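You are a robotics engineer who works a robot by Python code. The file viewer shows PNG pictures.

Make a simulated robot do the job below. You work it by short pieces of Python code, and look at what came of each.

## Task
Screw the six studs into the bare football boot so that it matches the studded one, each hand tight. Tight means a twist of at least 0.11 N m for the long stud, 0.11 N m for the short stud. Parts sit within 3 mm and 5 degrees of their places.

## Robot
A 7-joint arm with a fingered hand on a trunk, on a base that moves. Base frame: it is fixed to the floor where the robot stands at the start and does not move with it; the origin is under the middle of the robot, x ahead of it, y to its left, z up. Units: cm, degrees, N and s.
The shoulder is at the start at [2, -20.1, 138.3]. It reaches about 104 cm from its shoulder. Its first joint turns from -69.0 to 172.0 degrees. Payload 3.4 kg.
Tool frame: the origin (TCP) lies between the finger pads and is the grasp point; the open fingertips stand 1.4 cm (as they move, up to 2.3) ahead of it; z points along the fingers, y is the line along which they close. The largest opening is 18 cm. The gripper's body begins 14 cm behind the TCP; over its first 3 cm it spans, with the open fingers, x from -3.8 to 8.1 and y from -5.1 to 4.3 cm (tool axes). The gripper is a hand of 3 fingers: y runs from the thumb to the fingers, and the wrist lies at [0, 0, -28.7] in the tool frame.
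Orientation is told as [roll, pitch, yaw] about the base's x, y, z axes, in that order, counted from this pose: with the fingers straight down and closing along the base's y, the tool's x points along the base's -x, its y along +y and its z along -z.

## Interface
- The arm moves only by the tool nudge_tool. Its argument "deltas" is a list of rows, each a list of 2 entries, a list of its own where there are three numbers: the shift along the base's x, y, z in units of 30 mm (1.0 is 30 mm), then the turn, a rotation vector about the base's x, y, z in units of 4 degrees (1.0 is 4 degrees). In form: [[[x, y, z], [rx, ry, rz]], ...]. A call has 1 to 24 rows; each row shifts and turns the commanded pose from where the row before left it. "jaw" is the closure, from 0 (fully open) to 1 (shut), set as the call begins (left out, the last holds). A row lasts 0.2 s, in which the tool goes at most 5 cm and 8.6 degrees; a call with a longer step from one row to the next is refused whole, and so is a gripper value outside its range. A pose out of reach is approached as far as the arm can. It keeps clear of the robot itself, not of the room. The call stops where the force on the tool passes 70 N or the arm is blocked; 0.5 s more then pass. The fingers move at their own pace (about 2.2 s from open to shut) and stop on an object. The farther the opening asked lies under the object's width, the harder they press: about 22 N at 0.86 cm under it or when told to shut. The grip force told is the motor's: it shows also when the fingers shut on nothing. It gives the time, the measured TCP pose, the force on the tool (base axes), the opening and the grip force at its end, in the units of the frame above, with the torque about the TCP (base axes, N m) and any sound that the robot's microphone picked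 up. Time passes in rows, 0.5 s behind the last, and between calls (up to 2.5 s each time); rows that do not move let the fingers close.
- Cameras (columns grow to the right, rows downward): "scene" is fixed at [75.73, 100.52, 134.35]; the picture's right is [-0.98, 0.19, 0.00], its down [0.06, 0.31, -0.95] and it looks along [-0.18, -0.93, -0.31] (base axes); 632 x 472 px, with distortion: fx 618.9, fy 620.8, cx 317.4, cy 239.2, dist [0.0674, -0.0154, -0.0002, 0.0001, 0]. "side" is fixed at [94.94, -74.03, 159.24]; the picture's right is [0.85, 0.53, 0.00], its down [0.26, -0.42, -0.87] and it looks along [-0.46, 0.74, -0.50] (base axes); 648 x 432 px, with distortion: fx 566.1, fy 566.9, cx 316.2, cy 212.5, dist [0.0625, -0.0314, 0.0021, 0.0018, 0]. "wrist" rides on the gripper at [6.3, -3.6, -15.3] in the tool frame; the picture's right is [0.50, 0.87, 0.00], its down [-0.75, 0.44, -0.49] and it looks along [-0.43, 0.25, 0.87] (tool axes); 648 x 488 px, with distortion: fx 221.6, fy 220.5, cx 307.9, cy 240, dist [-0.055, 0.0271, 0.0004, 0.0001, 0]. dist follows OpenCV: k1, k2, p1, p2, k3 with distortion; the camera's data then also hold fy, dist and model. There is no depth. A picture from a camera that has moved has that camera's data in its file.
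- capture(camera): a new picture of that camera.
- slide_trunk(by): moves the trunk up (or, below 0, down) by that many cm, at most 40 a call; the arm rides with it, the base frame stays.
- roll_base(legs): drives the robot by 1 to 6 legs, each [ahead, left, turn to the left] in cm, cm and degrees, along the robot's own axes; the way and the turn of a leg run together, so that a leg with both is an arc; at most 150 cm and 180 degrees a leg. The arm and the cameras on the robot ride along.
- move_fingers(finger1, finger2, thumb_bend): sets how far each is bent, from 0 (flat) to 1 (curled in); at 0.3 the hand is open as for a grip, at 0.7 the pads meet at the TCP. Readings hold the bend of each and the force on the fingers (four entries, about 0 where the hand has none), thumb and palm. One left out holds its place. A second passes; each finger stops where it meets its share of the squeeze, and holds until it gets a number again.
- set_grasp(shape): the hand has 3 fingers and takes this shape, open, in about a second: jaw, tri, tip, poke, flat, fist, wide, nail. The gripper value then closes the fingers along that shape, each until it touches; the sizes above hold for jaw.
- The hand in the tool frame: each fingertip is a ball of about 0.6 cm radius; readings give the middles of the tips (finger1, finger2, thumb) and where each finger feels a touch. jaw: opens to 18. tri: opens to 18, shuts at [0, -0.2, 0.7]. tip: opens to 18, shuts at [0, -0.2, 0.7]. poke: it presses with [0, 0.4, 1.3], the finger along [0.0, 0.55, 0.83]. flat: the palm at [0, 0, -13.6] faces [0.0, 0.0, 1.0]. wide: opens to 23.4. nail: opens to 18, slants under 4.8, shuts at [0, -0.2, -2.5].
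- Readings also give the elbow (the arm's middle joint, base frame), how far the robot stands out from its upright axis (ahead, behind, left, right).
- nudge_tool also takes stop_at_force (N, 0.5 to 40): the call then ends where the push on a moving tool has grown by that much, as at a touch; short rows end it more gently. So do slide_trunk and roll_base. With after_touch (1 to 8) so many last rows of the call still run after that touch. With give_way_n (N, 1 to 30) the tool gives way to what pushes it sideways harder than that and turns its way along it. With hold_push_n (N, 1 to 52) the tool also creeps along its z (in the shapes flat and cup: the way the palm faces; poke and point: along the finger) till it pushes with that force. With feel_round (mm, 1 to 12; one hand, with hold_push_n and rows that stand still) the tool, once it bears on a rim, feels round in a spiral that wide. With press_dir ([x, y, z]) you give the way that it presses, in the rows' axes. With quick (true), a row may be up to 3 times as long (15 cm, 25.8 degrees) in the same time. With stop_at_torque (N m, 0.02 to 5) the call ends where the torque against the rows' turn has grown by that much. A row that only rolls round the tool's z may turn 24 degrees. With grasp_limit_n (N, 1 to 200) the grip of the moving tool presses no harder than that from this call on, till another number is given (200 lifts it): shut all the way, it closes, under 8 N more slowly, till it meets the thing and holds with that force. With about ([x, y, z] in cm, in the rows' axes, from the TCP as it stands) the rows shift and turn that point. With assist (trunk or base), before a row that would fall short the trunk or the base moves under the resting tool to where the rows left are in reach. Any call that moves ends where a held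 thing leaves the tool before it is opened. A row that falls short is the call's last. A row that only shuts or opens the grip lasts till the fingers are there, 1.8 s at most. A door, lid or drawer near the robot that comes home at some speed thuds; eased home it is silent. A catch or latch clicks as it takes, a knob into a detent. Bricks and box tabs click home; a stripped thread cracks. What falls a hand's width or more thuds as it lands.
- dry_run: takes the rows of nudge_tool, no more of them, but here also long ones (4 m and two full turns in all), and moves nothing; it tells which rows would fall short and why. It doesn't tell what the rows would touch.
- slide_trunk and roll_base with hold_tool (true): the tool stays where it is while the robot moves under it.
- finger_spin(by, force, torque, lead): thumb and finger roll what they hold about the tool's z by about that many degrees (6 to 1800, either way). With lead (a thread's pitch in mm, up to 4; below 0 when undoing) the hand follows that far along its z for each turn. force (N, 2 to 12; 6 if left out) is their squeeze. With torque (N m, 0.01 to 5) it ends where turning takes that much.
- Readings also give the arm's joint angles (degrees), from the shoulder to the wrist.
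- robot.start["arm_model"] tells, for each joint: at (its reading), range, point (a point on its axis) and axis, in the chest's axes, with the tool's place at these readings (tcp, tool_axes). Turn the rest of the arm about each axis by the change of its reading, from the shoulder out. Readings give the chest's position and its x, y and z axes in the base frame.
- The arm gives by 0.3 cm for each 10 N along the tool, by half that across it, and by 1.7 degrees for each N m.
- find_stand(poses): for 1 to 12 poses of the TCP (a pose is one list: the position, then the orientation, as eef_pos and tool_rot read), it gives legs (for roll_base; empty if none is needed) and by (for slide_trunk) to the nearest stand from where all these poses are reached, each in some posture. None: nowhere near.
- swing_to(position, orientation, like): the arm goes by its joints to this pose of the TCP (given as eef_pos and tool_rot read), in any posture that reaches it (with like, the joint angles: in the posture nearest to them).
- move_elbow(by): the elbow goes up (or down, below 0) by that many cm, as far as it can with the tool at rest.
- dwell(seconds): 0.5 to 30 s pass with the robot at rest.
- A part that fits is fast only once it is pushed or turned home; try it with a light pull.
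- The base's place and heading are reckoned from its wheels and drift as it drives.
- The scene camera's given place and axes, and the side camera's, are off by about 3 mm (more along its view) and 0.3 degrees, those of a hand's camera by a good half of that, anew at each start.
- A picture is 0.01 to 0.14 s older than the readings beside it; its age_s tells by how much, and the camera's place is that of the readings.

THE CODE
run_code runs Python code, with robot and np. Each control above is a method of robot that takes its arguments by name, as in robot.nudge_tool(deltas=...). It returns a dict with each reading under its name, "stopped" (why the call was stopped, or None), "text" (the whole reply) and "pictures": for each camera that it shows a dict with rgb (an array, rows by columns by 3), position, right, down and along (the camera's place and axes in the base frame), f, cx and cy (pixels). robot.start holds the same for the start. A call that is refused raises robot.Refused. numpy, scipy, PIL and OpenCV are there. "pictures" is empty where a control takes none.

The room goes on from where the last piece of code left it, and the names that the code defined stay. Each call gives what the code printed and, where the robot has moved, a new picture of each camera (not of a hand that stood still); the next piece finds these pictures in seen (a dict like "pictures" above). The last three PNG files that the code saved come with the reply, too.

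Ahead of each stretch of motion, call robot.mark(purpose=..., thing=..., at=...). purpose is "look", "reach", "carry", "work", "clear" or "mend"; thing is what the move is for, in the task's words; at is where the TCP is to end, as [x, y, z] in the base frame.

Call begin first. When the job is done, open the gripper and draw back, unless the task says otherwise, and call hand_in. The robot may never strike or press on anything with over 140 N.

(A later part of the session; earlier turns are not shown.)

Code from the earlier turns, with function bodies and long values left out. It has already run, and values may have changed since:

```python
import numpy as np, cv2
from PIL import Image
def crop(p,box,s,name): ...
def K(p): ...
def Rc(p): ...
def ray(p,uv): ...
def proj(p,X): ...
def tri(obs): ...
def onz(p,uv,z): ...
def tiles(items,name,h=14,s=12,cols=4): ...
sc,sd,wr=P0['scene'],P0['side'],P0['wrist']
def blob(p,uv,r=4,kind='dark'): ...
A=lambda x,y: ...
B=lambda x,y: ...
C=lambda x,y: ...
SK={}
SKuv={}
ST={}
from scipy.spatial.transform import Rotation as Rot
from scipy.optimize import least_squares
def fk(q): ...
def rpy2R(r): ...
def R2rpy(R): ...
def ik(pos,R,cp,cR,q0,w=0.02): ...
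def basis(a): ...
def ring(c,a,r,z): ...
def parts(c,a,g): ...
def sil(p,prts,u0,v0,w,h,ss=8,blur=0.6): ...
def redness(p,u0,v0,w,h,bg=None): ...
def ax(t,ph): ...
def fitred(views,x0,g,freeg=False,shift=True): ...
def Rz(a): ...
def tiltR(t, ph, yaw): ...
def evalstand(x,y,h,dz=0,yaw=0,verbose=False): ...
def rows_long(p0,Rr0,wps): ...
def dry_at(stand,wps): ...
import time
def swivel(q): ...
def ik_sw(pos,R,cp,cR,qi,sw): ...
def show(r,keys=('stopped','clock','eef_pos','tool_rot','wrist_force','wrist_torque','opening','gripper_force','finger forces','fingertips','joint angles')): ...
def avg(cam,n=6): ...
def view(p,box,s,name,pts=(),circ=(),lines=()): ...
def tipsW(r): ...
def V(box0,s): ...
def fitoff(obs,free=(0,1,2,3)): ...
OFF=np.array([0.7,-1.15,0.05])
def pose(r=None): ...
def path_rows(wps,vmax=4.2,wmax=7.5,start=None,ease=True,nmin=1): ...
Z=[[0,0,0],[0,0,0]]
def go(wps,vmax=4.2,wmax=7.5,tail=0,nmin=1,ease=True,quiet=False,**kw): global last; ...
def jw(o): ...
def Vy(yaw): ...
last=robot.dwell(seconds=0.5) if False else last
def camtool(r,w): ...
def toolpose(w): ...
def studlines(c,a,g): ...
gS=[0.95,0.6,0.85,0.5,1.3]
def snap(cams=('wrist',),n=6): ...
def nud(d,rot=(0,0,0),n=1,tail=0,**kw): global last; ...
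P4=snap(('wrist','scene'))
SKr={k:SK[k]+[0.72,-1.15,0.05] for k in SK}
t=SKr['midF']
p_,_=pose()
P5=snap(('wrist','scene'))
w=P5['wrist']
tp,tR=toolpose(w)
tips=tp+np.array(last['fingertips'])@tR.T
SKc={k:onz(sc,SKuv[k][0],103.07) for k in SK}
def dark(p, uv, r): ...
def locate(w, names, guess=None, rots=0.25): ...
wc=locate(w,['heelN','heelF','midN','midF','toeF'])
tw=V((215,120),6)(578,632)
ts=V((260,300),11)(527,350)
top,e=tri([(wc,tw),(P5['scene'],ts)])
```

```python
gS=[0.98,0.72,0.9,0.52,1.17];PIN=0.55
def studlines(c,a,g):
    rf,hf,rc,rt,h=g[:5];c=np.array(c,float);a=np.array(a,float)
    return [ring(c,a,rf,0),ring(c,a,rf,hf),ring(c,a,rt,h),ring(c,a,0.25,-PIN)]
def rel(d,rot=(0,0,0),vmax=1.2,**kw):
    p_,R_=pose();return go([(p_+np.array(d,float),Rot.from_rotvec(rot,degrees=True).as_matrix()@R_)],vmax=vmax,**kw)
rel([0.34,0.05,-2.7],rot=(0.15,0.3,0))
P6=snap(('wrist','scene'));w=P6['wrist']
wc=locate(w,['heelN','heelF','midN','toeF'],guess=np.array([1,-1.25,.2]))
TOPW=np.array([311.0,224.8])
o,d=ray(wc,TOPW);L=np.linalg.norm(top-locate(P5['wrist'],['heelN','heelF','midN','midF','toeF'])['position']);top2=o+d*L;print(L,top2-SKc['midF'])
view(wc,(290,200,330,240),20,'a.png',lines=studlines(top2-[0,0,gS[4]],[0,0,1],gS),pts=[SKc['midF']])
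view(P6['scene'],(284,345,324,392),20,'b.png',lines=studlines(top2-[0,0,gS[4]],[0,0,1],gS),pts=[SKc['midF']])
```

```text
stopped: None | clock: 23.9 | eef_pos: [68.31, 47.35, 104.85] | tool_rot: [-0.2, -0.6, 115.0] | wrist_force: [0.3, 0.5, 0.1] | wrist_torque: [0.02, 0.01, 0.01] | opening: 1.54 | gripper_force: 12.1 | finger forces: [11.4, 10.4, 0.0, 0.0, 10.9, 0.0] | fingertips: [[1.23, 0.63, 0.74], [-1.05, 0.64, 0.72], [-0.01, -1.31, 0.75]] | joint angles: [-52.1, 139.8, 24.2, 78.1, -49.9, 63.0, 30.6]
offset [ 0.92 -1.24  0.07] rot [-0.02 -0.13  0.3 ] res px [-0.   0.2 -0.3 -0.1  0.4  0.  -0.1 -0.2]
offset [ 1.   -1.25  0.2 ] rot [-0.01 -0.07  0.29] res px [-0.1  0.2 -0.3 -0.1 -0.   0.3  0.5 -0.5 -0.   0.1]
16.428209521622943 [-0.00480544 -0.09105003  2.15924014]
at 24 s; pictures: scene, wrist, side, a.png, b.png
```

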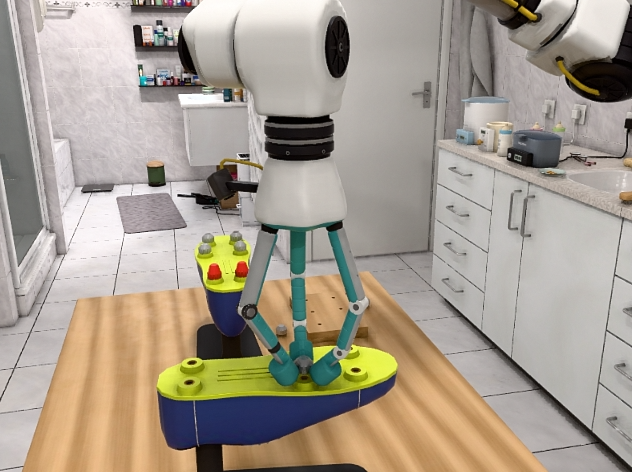

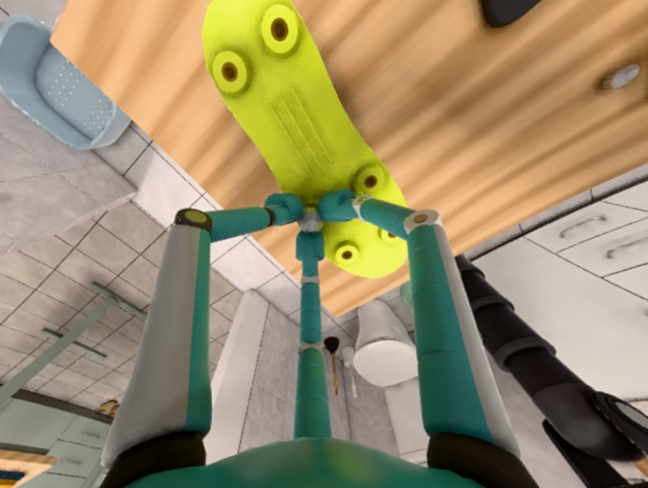

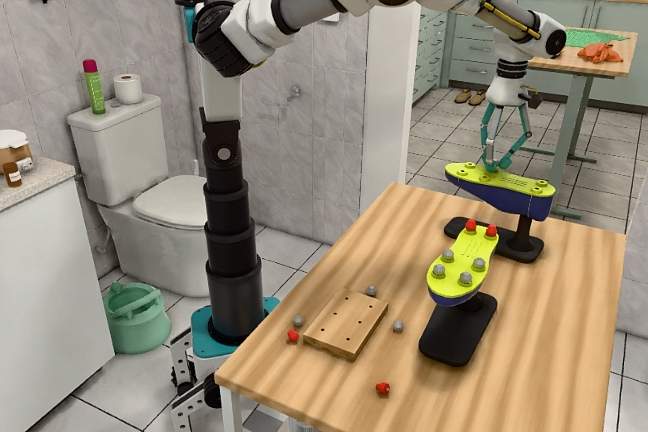

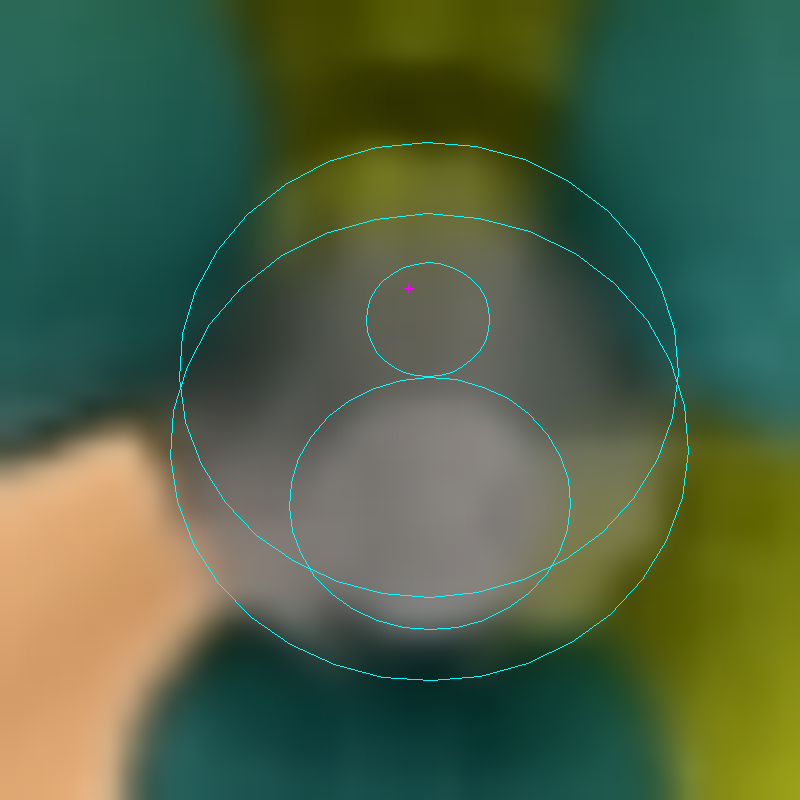

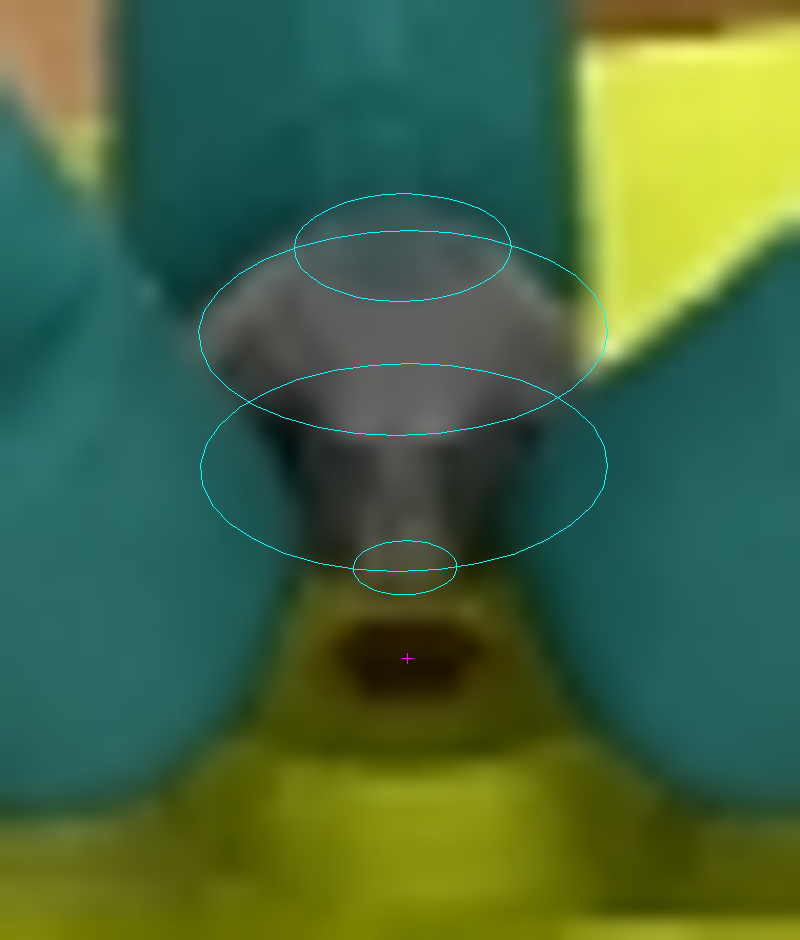

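```python
p_,_=pose();z0=p_[2]
go([(p_+[-0.05,0.03,-0.2],Vy(115)),(p_+[-0.05,0.03,-1.1],Vy(115))],vmax=0.1,ease=False,stop_at_force=3.0);print('down',z0-last['eef_pos'][2],last.get('touch'))
def stud_now(names,g=gS,sock='midF',draw=True,guess=np.array([1,-1.25,.15]),topw=None,LL=None):
    P=snap(('wrist','scene'));wc=locate(P['wrist'],names,guess=guess)
    o,d=ray(wc,TOPW if topw is None else topw);t=o+d*(LL or L);print('top-socket',(t-SKc[sock]).round(2),'pin end',round(t[2]-SKc[sock][2]-g[4]-PIN,2))
    if draw:
        u,v=proj(P['scene'],SKc[sock])[0]
        a=view(wc,(290,200,330,247),14,None,lines=studlines(t-[0,0,g[4]],[0,0,1],g),pts=[SKc[sock]])
        b=view(P['scene'],(int(u)-20,int(v)-32,int(u)+20,int(v)+15),14,None,lines=studlines(t-[0,0,g[4]],[0,0,1],g),pts=[SKc[sock]])
        o=Image.new('RGB',(a.width*2,a.height));o.paste(a,(0,0));o.paste(b,(a.width,0));o.save('a.png')
    return t-SKc[sock],P,wc
d,P7,wc=stud_now(['heelN','heelF','midN','toeF'])
```

```text
stopped: stopped in row 10: the force on the tool changed by as much as was asked; the commanded pose now lies on the row's line, as far along as the tool got | clock: 26.3 | eef_pos: [68.21, 47.38, 104.22] | tool_rot: [0.0, 0.1, 115.1] | wrist_force: [-0.7, 0.0, 3.4] | wrist_torque: [0.03, 0.03, -0.01] | opening: 1.58 | gripper_force: 12.0 | finger forces: [11.5, 12.9, 0.0, 0.0, 10.9, 0.1] | fingertips: [[1.08, 0.6, 0.68], [-1.26, 0.65, 0.71], [-0.01, -1.31, 0.75]] | joint angles: [-52.8, 140.5, 23.9, 77.8, -50.0, 62.7, 30.8]
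down 0.6299999999999955 [[0.83, 0.39, 0.59], [-0.93, 0.5, 0.66], [-0.04, -0.91, 0.7]]
offset [ 0.98 -1.19  0.09] rot [ 0.03 -0.07  0.36] res px [ 0.   0.2 -0.3 -0.1  0.3 -0.1 -0.  -0.1]
top-socket [-0.06 -0.1   1.56] pin end -0.16
at 26 s; pictures: scene, wrist, side, a.png
```

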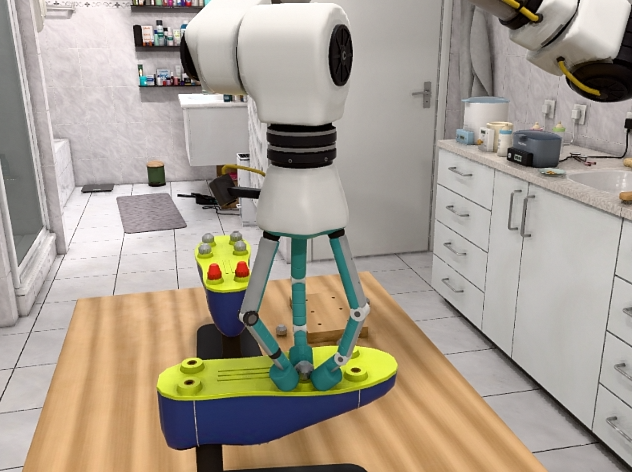

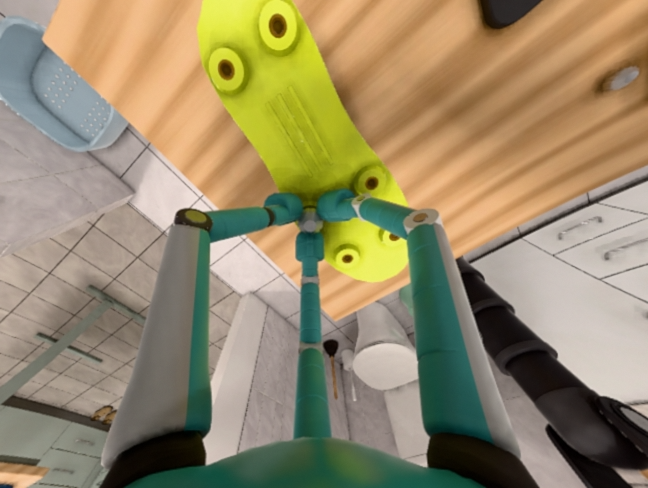

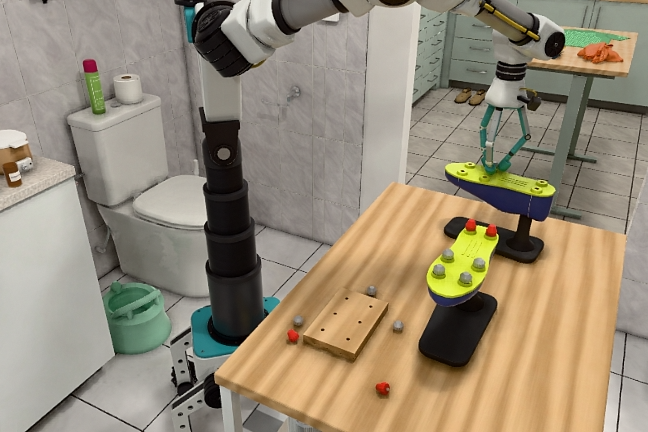

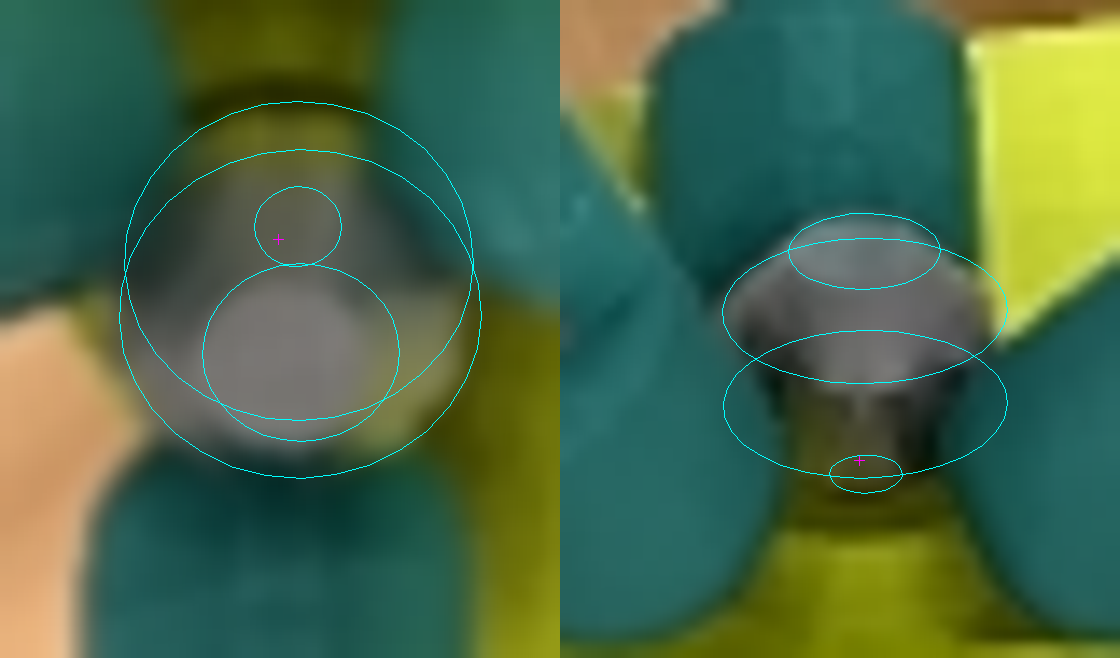

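```python
robot.mark(purpose="work",thing="short stud",at=[68.2,47.4,103.9])
last=robot.finger_spin(by=360,force=8,torque=0.14,lead=0.8);print(last['text'])
d,P8,wc=stud_now(['heelN','heelF'])
```

```text
clock: 54.6
eef_pos: [68.12, 47.46, 103.97]
tool_rot: [0.2, 0.0, 115.4]
wrist_force: [1.1, 1.2, 0.2]
mean force: [0.11, -0.26, 0.16]
wrist_torque: [0.0, -0.01, 0.01]
opening: 2.34
gripper_force: 0.1
shape: tip
bend: [0.65, 0.64, 0.65]
finger forces: [0.0, 0.0, 0.0, 0.0, 0.0, 0.0]
fingertips: [[1.63, 0.95, 0.64], [-1.59, 0.93, 0.81], [0.0, -1.85, 0.8]]
joint angles: [-51.8, 142.8, 19.7, 77.9, -45.5, 60.6, 28.3]
elbow: [53.72, 20.72, 148.06]
trunk travel left (down, up): [-41.8, 12.5]
robot x, y, heading: [3.13, 30.7, 44.5]
stands out: [65.0, 28.7, 26.7, 51.2]
chest position: [2.73, 29.49, 131.48]
chest axes: [[0.7114, 0.7028, 0.0019], [-0.7028, 0.7114, 0.0048], [0.0021, -0.0047, 1.0]]
fingers rolled: 360.0
strokes: 4
offset [ 0.92 -1.33  0.12] rot [ 0.02 -0.   -0.06] res px [ 0.   0.  -0.  -0.1]
top-socket [-0.05  0.09  1.36] pin end -0.36
at 55 s; pictures: scene, wrist, side, a.png
```

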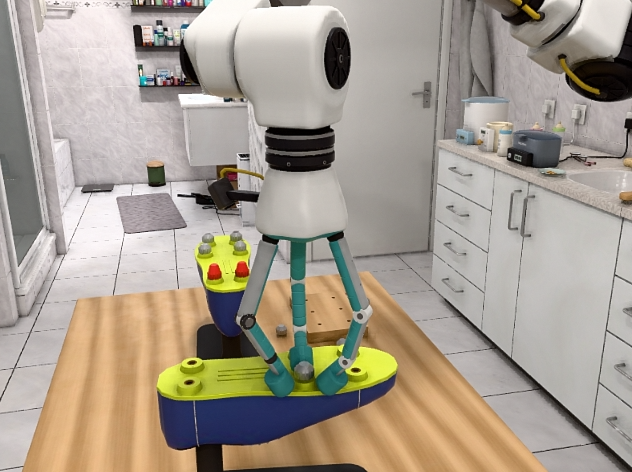

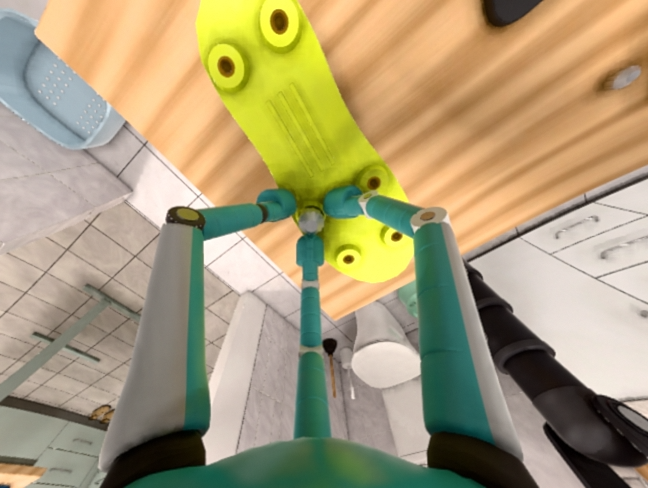

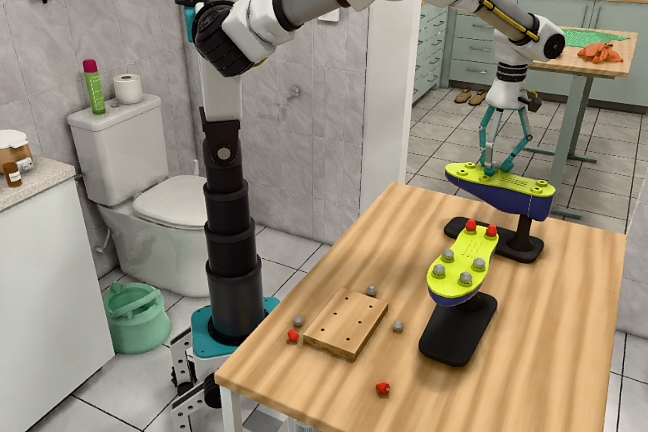

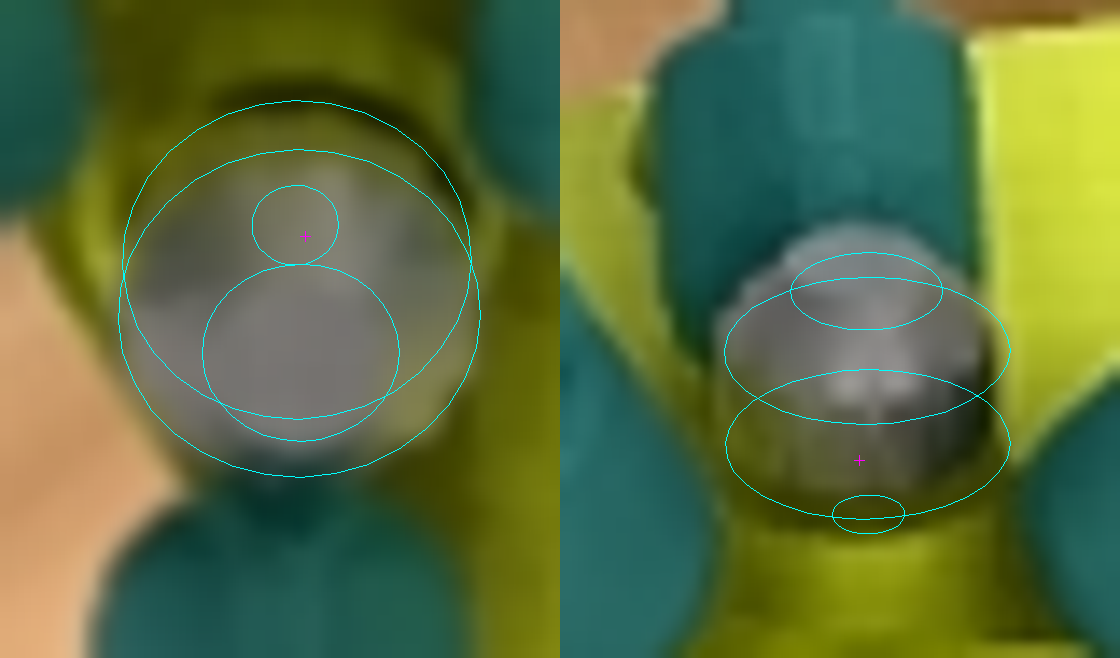

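```python
def topedge(p,sock,hmin=1.0,hmax=2.6,g=gS):
    # image row of the back edge of the stud's top, by the grey/teal transition
    u,v=proj(p,SKc[sock]+[0,0,1.3])[0];u=int(round(u));a=p['rgb'][int(v)-14:int(v)+3,u-1:u+2].astype(float).mean(1)
    return u,int(v)-14,a
for P in (P6,P7,P8):
    u,v0,a=topedge(P['scene'],'midF');print(u,v0,a[:,0].round().astype(int))
for h in [1.17,1.3,1.5,1.7]: print(h,proj(sc,ring(SKc['midF'],np.array([0,0,1.]),0.52,h))[:,1].min().round(2))
def tips_cam(wc,r=None):
    r=r or last;tp,tR=toolpose(wc);return tp+np.array(r['fingertips'])@tR.T
tc=tips_cam(wc);print(tc-SKc['midF'])
view(P8['scene'],(258,340,352,402),12,'a.png',circ=[(t,0.45) for t in tc],lines=[ring(SKc['midF'],np.array([0,0,1.]),1.1,0),ring(SKc['midF'],np.array([0,0,1.]),1.2,-0.7)])
view(P8['side'],(470,140,520,185),20,'b.png')
```

```text
304 351 [ 30  26  25  29  51  66  71  73  77  94  96  97  98  99 100 100  75]
304 351 [ 39  39  36  32  28  30  26  23  27  61 101 102 102 106 102 100 104]
304 351 [ 45  46  46  46  41  41  39  35  27  43  96 120 120 122 123 124 129]
1.17 363.85
1.3 362.65
1.5 360.79
1.7 358.94
[[-0.24923171 -1.54928207  0.21278149]
 [-1.61761592  1.36558259  0.04592043]
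 [ 1.57599148  1.12675025  0.03897387]]
Traceback (most recent call last):
  File "code26", line 13, in <module>
    view(P8['side'],(470,140,520,185),20,'b.png')
         ~~^^^^^^^^
KeyError: 'side'
at 55 s; pictures: a.png
```

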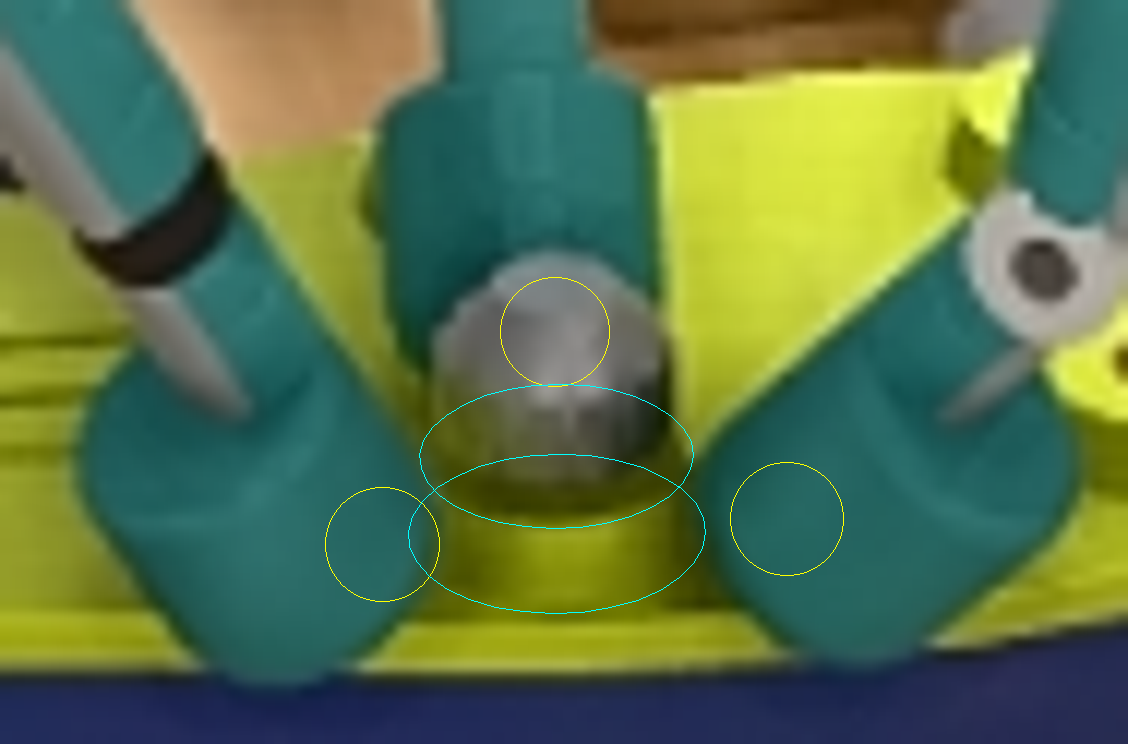

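```python
nud([0.02,-0.05,0.52],n=2)
t0=time.time()
last=robot.finger_spin(by=1800,force=8,torque=0.15,lead=0.8);print(last['text'],time.time()-t0)
P9=snap(('wrist','scene'))
u,v0,a=topedge(P9['scene'],'midF');print(u,v0,a[:,0].round().astype(int))
view(P9['scene'],(258,340,352,402),10,'a.png',lines=studlines(SKc['midF'],[0,0,1],gS)[:3])
```

```text
stopped: None | clock: 55.5 | eef_pos: [68.24, 47.43, 104.53] | tool_rot: [0.2, 0.0, 115.4] | wrist_force: [-0.1, -0.3, 0.9] | wrist_torque: [0.01, 0.02, -0.01] | opening: 2.34 | gripper_force: 0.0 | finger forces: [0.0, 0.1, 0.0, 0.0, 0.0, 0.1] | fingertips: [[1.63, 0.95, 0.64], [-1.59, 0.93, 0.81], [0.0, -1.85, 0.8]] | joint angles: [-52.1, 141.1, 22.7, 77.6, -48.3, 62.8, 29.6]
clock: 116.0
eef_pos: [68.12, 47.46, 104.01]
tool_rot: [0.2, 0.7, -3.9]
wrist_force: [0.7, 0.0, -0.1]
mean force: [-0.18, -0.07, -0.17]
wrist_torque: [0.01, 0.01, 0.0]
opening: 2.12
gripper_force: 0.0
shape: tip
bend: [0.65, 0.65, 0.65]
finger forces: [0.0, 0.0, 0.0, 0.1, 0.0, 0.0]
fingertips: [[1.52, 0.93, 0.69], [-1.51, 0.78, 0.7], [0.01, -1.84, 0.78]]
joint angles: [-48.4, 147.9, 9.8, 79.6, -34.6, 56.0, 141.5]
elbow: [52.07, 22.98, 149.93]
trunk travel left (down, up): [-41.7, 12.6]
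robot x, y, heading: [3.13, 30.7, 44.5]
stands out: [64.6, 28.7, 26.7, 48.3]
chest position: [2.71, 29.53, 131.32]
chest axes: [[0.7114, 0.7028, 0.0012], [-0.7028, 0.7114, 0.0047], [0.0024, -0.0042, 1.0]]
fingers rolled: 1020.0
strokes: 7 51.00375437736511
304 351 [45 46 45 44 44 39 38 39 37 28 25 29 47 60 65 67 67]
at 116 s; pictures: scene, wrist, side, a.png
```

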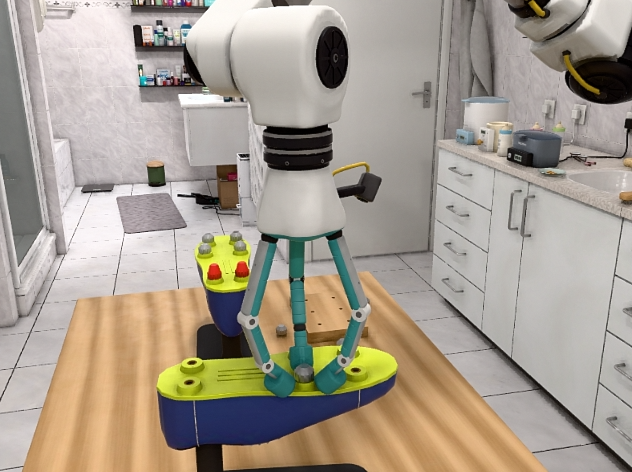

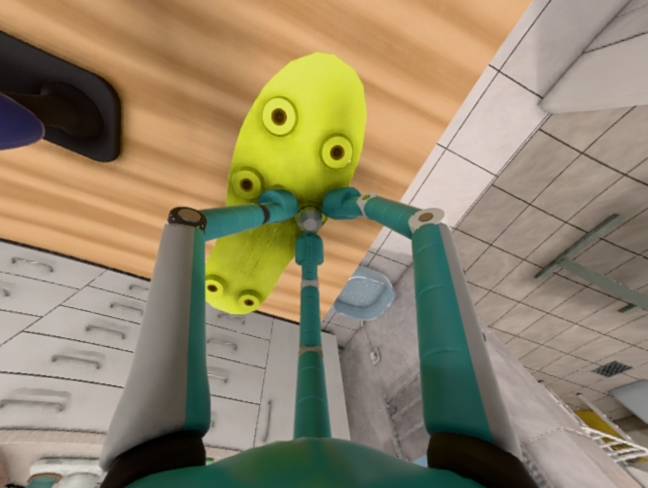

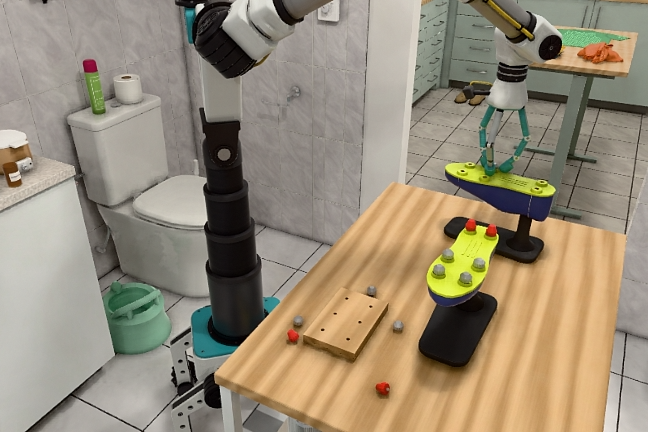

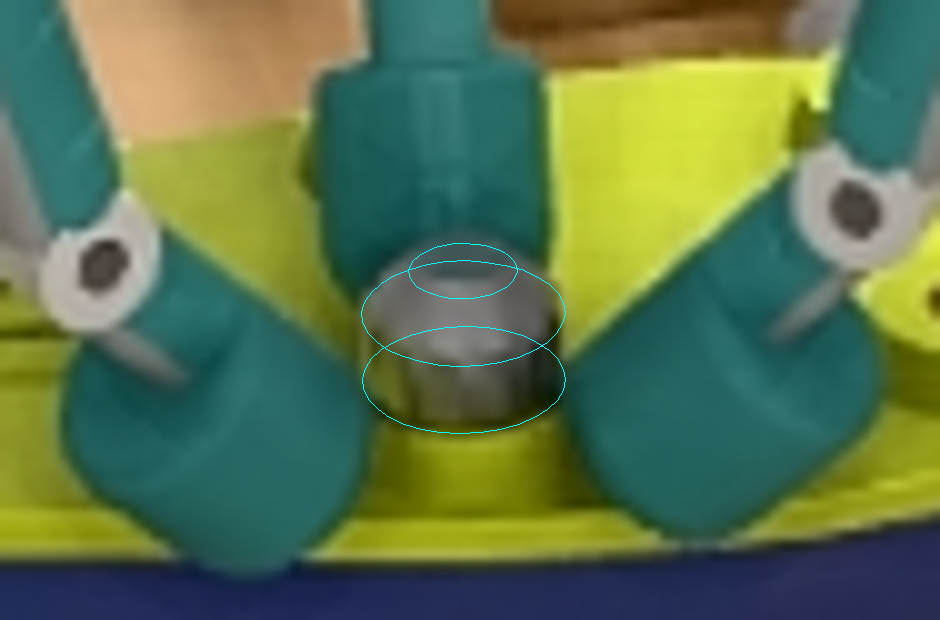

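```python
print({k:v for k,v in last.items() if k not in('text','pictures')})
for P in (P8,P9):
    print(P['scene']['rgb'][372:392,303:307].astype(float).mean(1).round().astype(int).T)
for h in [0,0.1,0.35]: print(h,proj(sc,ring(SKc['midF'],np.array([0,0,1.]),0.98,h))[:,1].max().round(2))
wc=locate(P9['wrist'],['heelN','heelF','midN','toeN','toeF'])
print(tips_cam(wc)-SKc['midF'])
a=view(P9['scene'],(286,355,322,395),20,None);b=view(wc,(292,200,328,240),20,None,lines=studlines(SKc['midF'],[0,0,1],gS)[:3])
o=Image.new('RGB',(a.width*2,a.height));o.paste(a,(0,0));o.paste(b,(a.width,0));o.save('a.png')
```

```text
{'stopped': None, 'clock': 116.0, 'eef_pos': [68.12, 47.46, 104.01], 'tool_rot': [0.2, 0.7, -3.9], 'wrist_force': [0.7, 0.0, -0.1], 'mean force': [-0.18, -0.07, -0.17], 'wrist_torque': [0.01, 0.01, 0.0], 'opening': 2.12, 'gripper_force': 0.0, 'shape': 'tip', 'bend': [0.65, 0.65, 0.65], 'finger forces': [0.0, 0.0, 0.0, 0.1, 0.0, 0.0], 'fingertips': [[1.52, 0.93, 0.69], [-1.51, 0.78, 0.7], [0.01, -1.84, 0.78]], 'joint angles': [-48.4, 147.9, 9.8, 79.6, -34.6, 56.0, 141.5], 'elbow': [52.07, 22.98, 149.93], 'trunk travel left (down, up)': [-41.7, 12.6], 'robot x, y, heading': [3.13, 30.7, 44.5], 'stands out': [64.6, 28.7, 26.7, 48.3], 'chest position': [2.71, 29.53, 131.32], 'chest axes': [[0.7114, 0.7028, 0.0012], [-0.7028, 0.7114, 0.0047], [0.0024, -0.0042, 1.0]], 'fingers rolled': 1020.0, 'strokes': 7}
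[[144 122  94  90  86  85  82  80  64  64  62 101 149 145 141 134 132 134
  116 104]
 [142 121  93  89  86  84  82  81  66  67  67 108 158 155 150 143 141 143
  126 114]
 [138 114  82  74  66  61  54  45  17   4   0   4  32  19  14  10  10  15
    1   0]]
[[126 129 129 115  98  93  86  78  76  73  60 102 154 146 144 137 134 133
  119 108]
 [126 128 129 115  97  92  85  77  75  73  63 108 163 156 153 146 142 143
  128 117]
 [125 128 126 110  88  79  68  56  49  36   4  11  37  18  14  11  10  13
    1   0]]
0 382.86
0.1 381.93
0.35 379.59
offset [ 0.67 -0.85  0.13] rot [0.22 0.16 0.5 ] res px [ 0.4 -0.2  0.   0.4  0.6 -0.3 -0.7 -0.7 -0.1  0.9]
[[-1.31659128  1.03071137  0.24699762]
 [ 1.69943128  0.70628057  0.19741086]
 [ 0.02976415 -1.82129985  0.12345791]]
at 116 s; pictures: a.png
```

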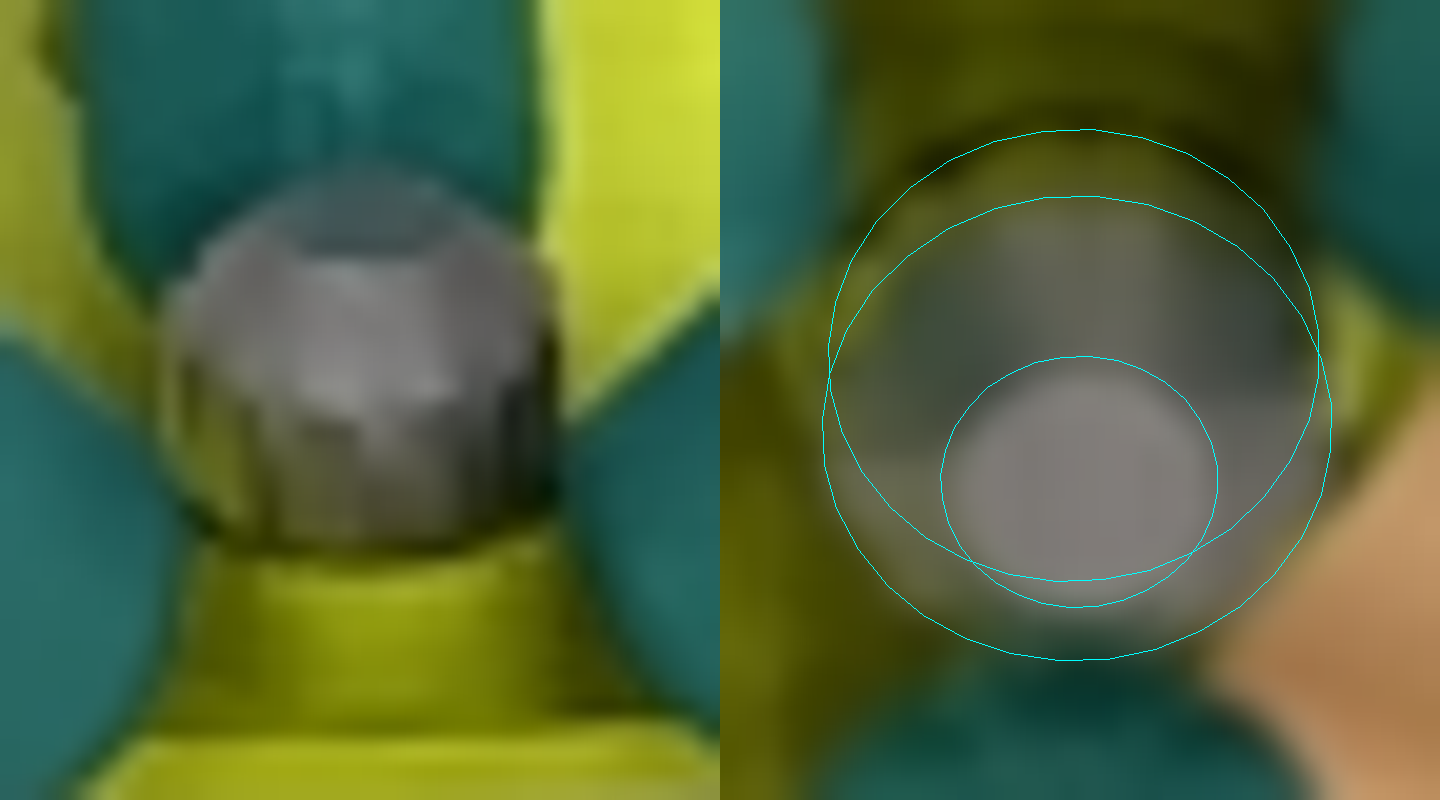

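```python
def brief(r=None):
    r=r or last
    print(f"t{r['clock']} p{r['eef_pos']} r{r['tool_rot']} F{r['wrist_force']} T{r['wrist_torque']} o{r['opening']} ff{[r['finger forces'][i] for i in (0,1,4)]} j2 {r['joint angles'][1]} j7 {r['joint angles'][6]}",r['stopped'] or '',r.get('sound') or r.get('sounds') or '')
def roll(deg,step=23.5,dz=0,head=0,tail=0,**kw):
    # deg>0: clockwise from above (screwing in)
    global last
    n=int(np.ceil(abs(deg)/step));z=pose()[1][:,2]
    z=np.array([0,0,-1.]) if z[2]<-0.9998 else z
    rows=[Z]*head+[[[0,0,dz/3/n],(z*deg/n/4).tolist()]]*n+[Z]*tail
    last=robot.nudge_tool(deltas=rows,**kw);brief();return last
p_,_=pose()
go([(p_+[0,0,0.25],Vy(4))],wmax=8.2,ease=False,quiet=True,jaw=jw(2.7));brief()
roll(-176)
last=robot.nudge_tool(deltas=[Z],jaw=1.0,grasp_limit_n=8);brief();print(last.get('touch'))
roll(180,step=12,dz=-0.04,stop_at_torque=0.15);print(last['text'])
```

```text
t116.9 p[68.17, 47.46, 104.28] r[0.0, 0.1, 4.0] F[-1.6, 0.1, 0.5] T[0.01, 0.0, 0.0] o2.51 ff[0.1, 0.1, 0.0] j2 145.9 j7 137.1  
t119.1 p[68.06, 47.4, 104.25] r[-0.5, 0.0, -179.8] F[0.3, 1.2, 0.1] T[0.03, 0.01, 0.01] o2.51 ff[0.0, 0.0, 0.0] j2 133.1 j7 -28.8  
t120.3 p[68.07, 47.44, 104.22] r[-0.5, 0.0, -179.8] F[0.8, 1.6, -0.4] T[0.04, -0.03, 0.03] o1.39 ff[6.1, 5.9, 7.8] j2 133.1 j7 -28.8  
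[[0.71, 0.53, 0.73], [-0.78, 0.52, 0.75], [0.03, -0.9, 0.68]]
t123.0 p[68.1, 47.38, 104.27] r[-0.4, -0.1, 86.0] F[2.0, -1.5, 0.5] T[-0.02, -0.04, 0.15] o1.42 ff[8.9, 8.3, 10.4] j2 138.3 j7 62.2 stopped in row 9: the torque grew by the amount asked; the commanded pose is now the measured one 
clock: 123.0
eef_pos: [68.1, 47.38, 104.27]
tool_rot: [-0.4, -0.1, 86.0]
wrist_force: [2.0, -1.5, 0.5]
wrist_torque: [-0.02, -0.04, 0.15]
opening: 1.42
gripper_force: 8.3
shape: tip
bend: [0.67, 0.67, 0.67]
finger forces: [8.9, 8.3, 0.0, 0.0, 10.4, 0.0]
fingertips: [[1.35, 0.29, 0.73], [-1.15, 0.76, 0.73], [0.03, -1.3, 0.7]]
touch: [[1.0, 0.23, 0.64], [-0.84, 0.59, 0.66], [0.12, -0.82, 0.69]]
joint angles: [-54.2, 138.3, 28.5, 78.0, -54.3, 64.7, 62.2]
elbow: [54.47, 18.74, 145.9]
joints allow a turn about the tool's z of: [120.0, -240.0]
trunk travel left (down, up): [-41.7, 12.5]
robot x, y, heading: [3.14, 30.7, 44.4]
stands out: [64.2, 28.7, 26.7, 53.6]
chest position: [2.84, 29.41, 131.37]
chest axes: [[0.7115, 0.7027, 0.0013], [-0.7027, 0.7114, 0.0056], [0.003, -0.0049, 1.0]]
stopped in row 9: the torque grew by the amount asked; the commanded pose is now the measured one
at 123 s; pictures: scene, wrist, side
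```

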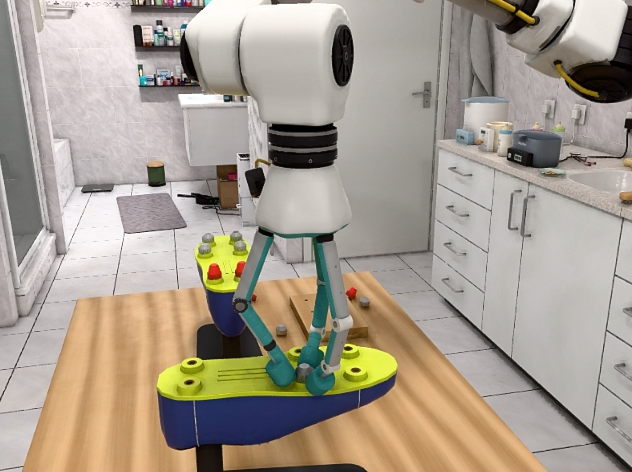

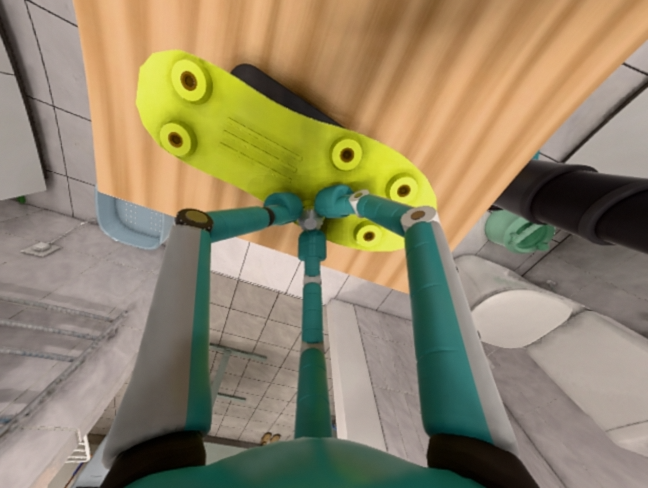

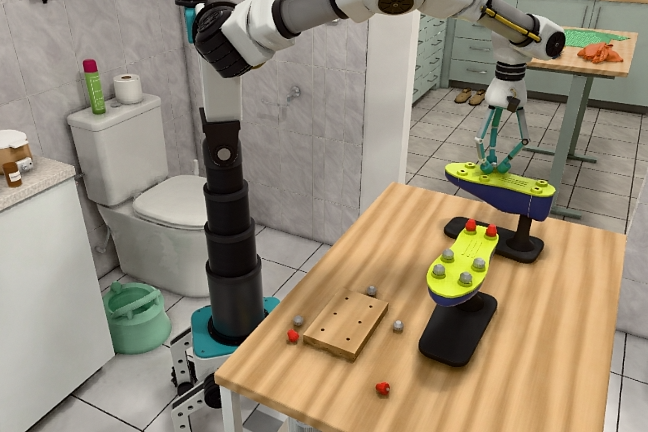

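```python
P10=snap(('wrist','scene','side'))
a=view(P10['scene'],(284,355,324,395),16,None,lines=studlines(SKc['midF'],[0,0,1],gS)[:3])
b=view(P10['scene'],(228,234,252,258),26,None);c=view(P10['side'],(428,260,452,284),26,None)
o=Image.new('RGB',(640+624+624,640));o.paste(a,(0,0));o.paste(b,(640,0));o.paste(c,(1264,0));o.save('a.png')
print(P10['scene']['rgb'][358:392,304:307].astype(float).mean(1).round().astype(int).T)
```

```text
[[ 25  23  19  18  22  92 135 135 137 145 112  99  99  92  87  85  85  71
   61  53  49  48  47  43  41  47  65  68  73  78  86  97 108 106]
 [ 91  87  81  74  65 116 145 139 139 146 113  98  97  91  86  84  85  73
   67  65  65  69  71  69  69  76  93  95  96  99 103 110 119 115]
 [ 89  86  79  73  64 117 146 140 141 147 113  98  96  89  84  82  79  63
   50  44  42  45  47  43  38  35  43  35  30  25  21  16  12   1]]
at 123 s; pictures: a.png
```

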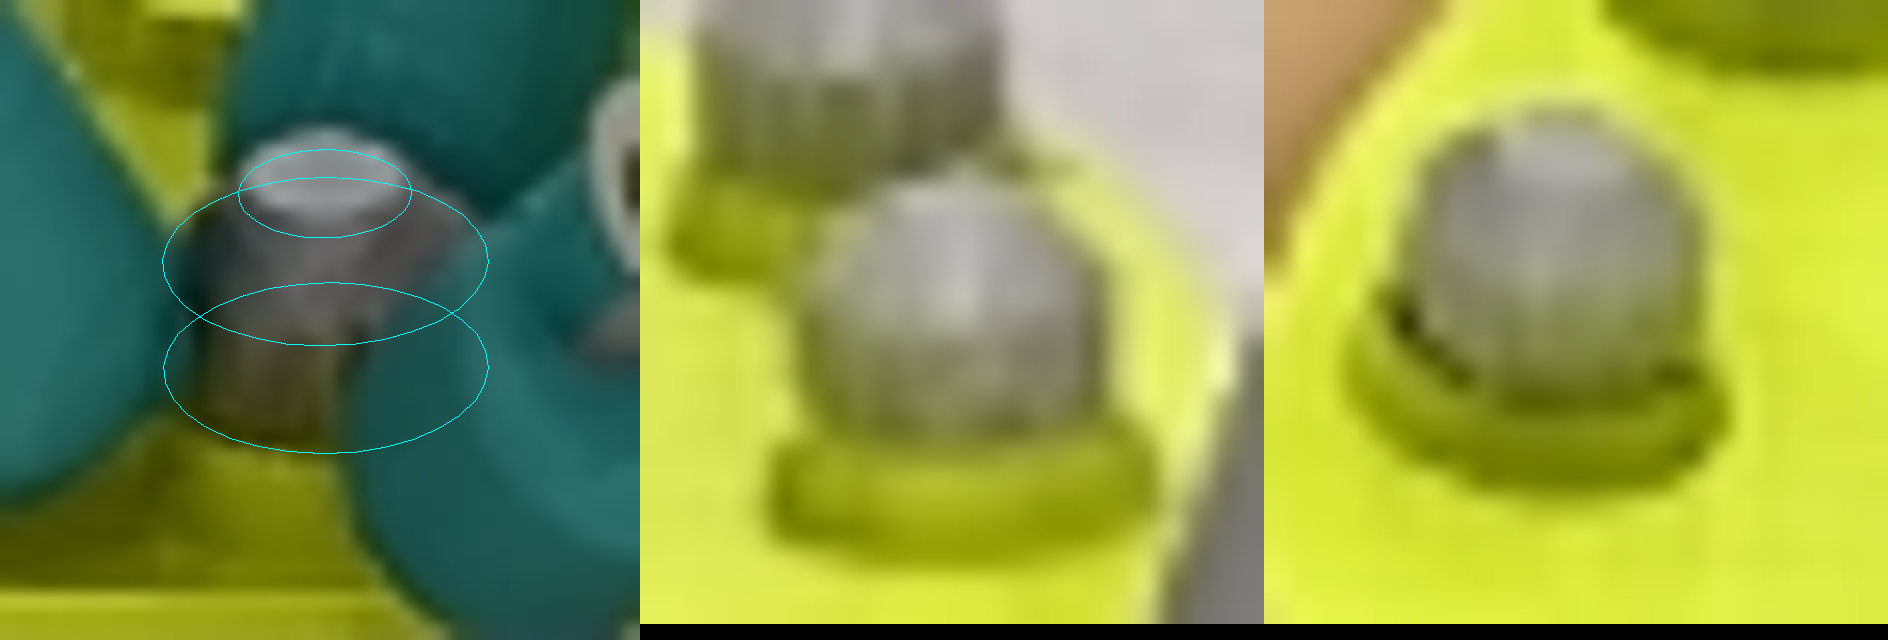

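```python
gS=[0.96,0.76,0.9,0.52,1.3];PIN=0.47
TOPW=np.array([310.7,224.8])
o,d=ray(P4['wrist'],TOPW);GP=o+d*L;print('top of a gripped stud at table touch',GP,'tcp',toolpose(P4['wrist'])[0])
ZTOP=GP[2]
def grip_point(w,dl=0):
    o,d=ray(w,TOPW);return o+d*L
def opened(o):
    global last
    last=robot.nudge_tool(deltas=[Z],jaw=jw(o));return last
robot.mark(purpose="clear",thing="short stud",at=[68.1,47.4,107])
opened(2.75);brief()
t=ST['G2']+[0.5,-0.9,0];t[2]=90.5
robot.mark(purpose="reach",thing="short stud",at=[t[0],t[1],87.65])
p_,_=pose()
go([(p_+[0,0,2.5],Vy(86)),([65,41,109],Vy(105)),([59,25,106],Vy(145)),([t[0],t[1]+0.5,95],Vy(180)),(t,Vy(183))],quiet=True);brief()
P11=snap(('wrist',));w=P11['wrist']
view(w,(260,165,360,265),9,'a.png',pts=[[t[0],t[1],ZTOP]])
```

```text
top of a gripped stud at table touch [ 64.09005754 -13.1040794   88.05076732] tcp [ 64.28090029 -12.97851269  87.5447664 ]
t124.4 p[67.99, 47.59, 104.18] r[-0.3, -0.1, 86.4] F[0.2, 0.0, -0.1] T[-0.02, 0.0, 0.01] o2.94 ff[0.1, 0.0, 0.0] j2 138.3 j7 61.9  
t128.9 p[55.59, 10.95, 90.53] r[-0.3, -0.1, -176.8] F[0.6, 0.0, 0.2] T[-0.01, -0.02, 0.0] o2.97 ff[0.0, 0.0, 0.0] j2 56.5 j7 -49.2
at 129 s; pictures: scene, wrist, side, a.png
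```

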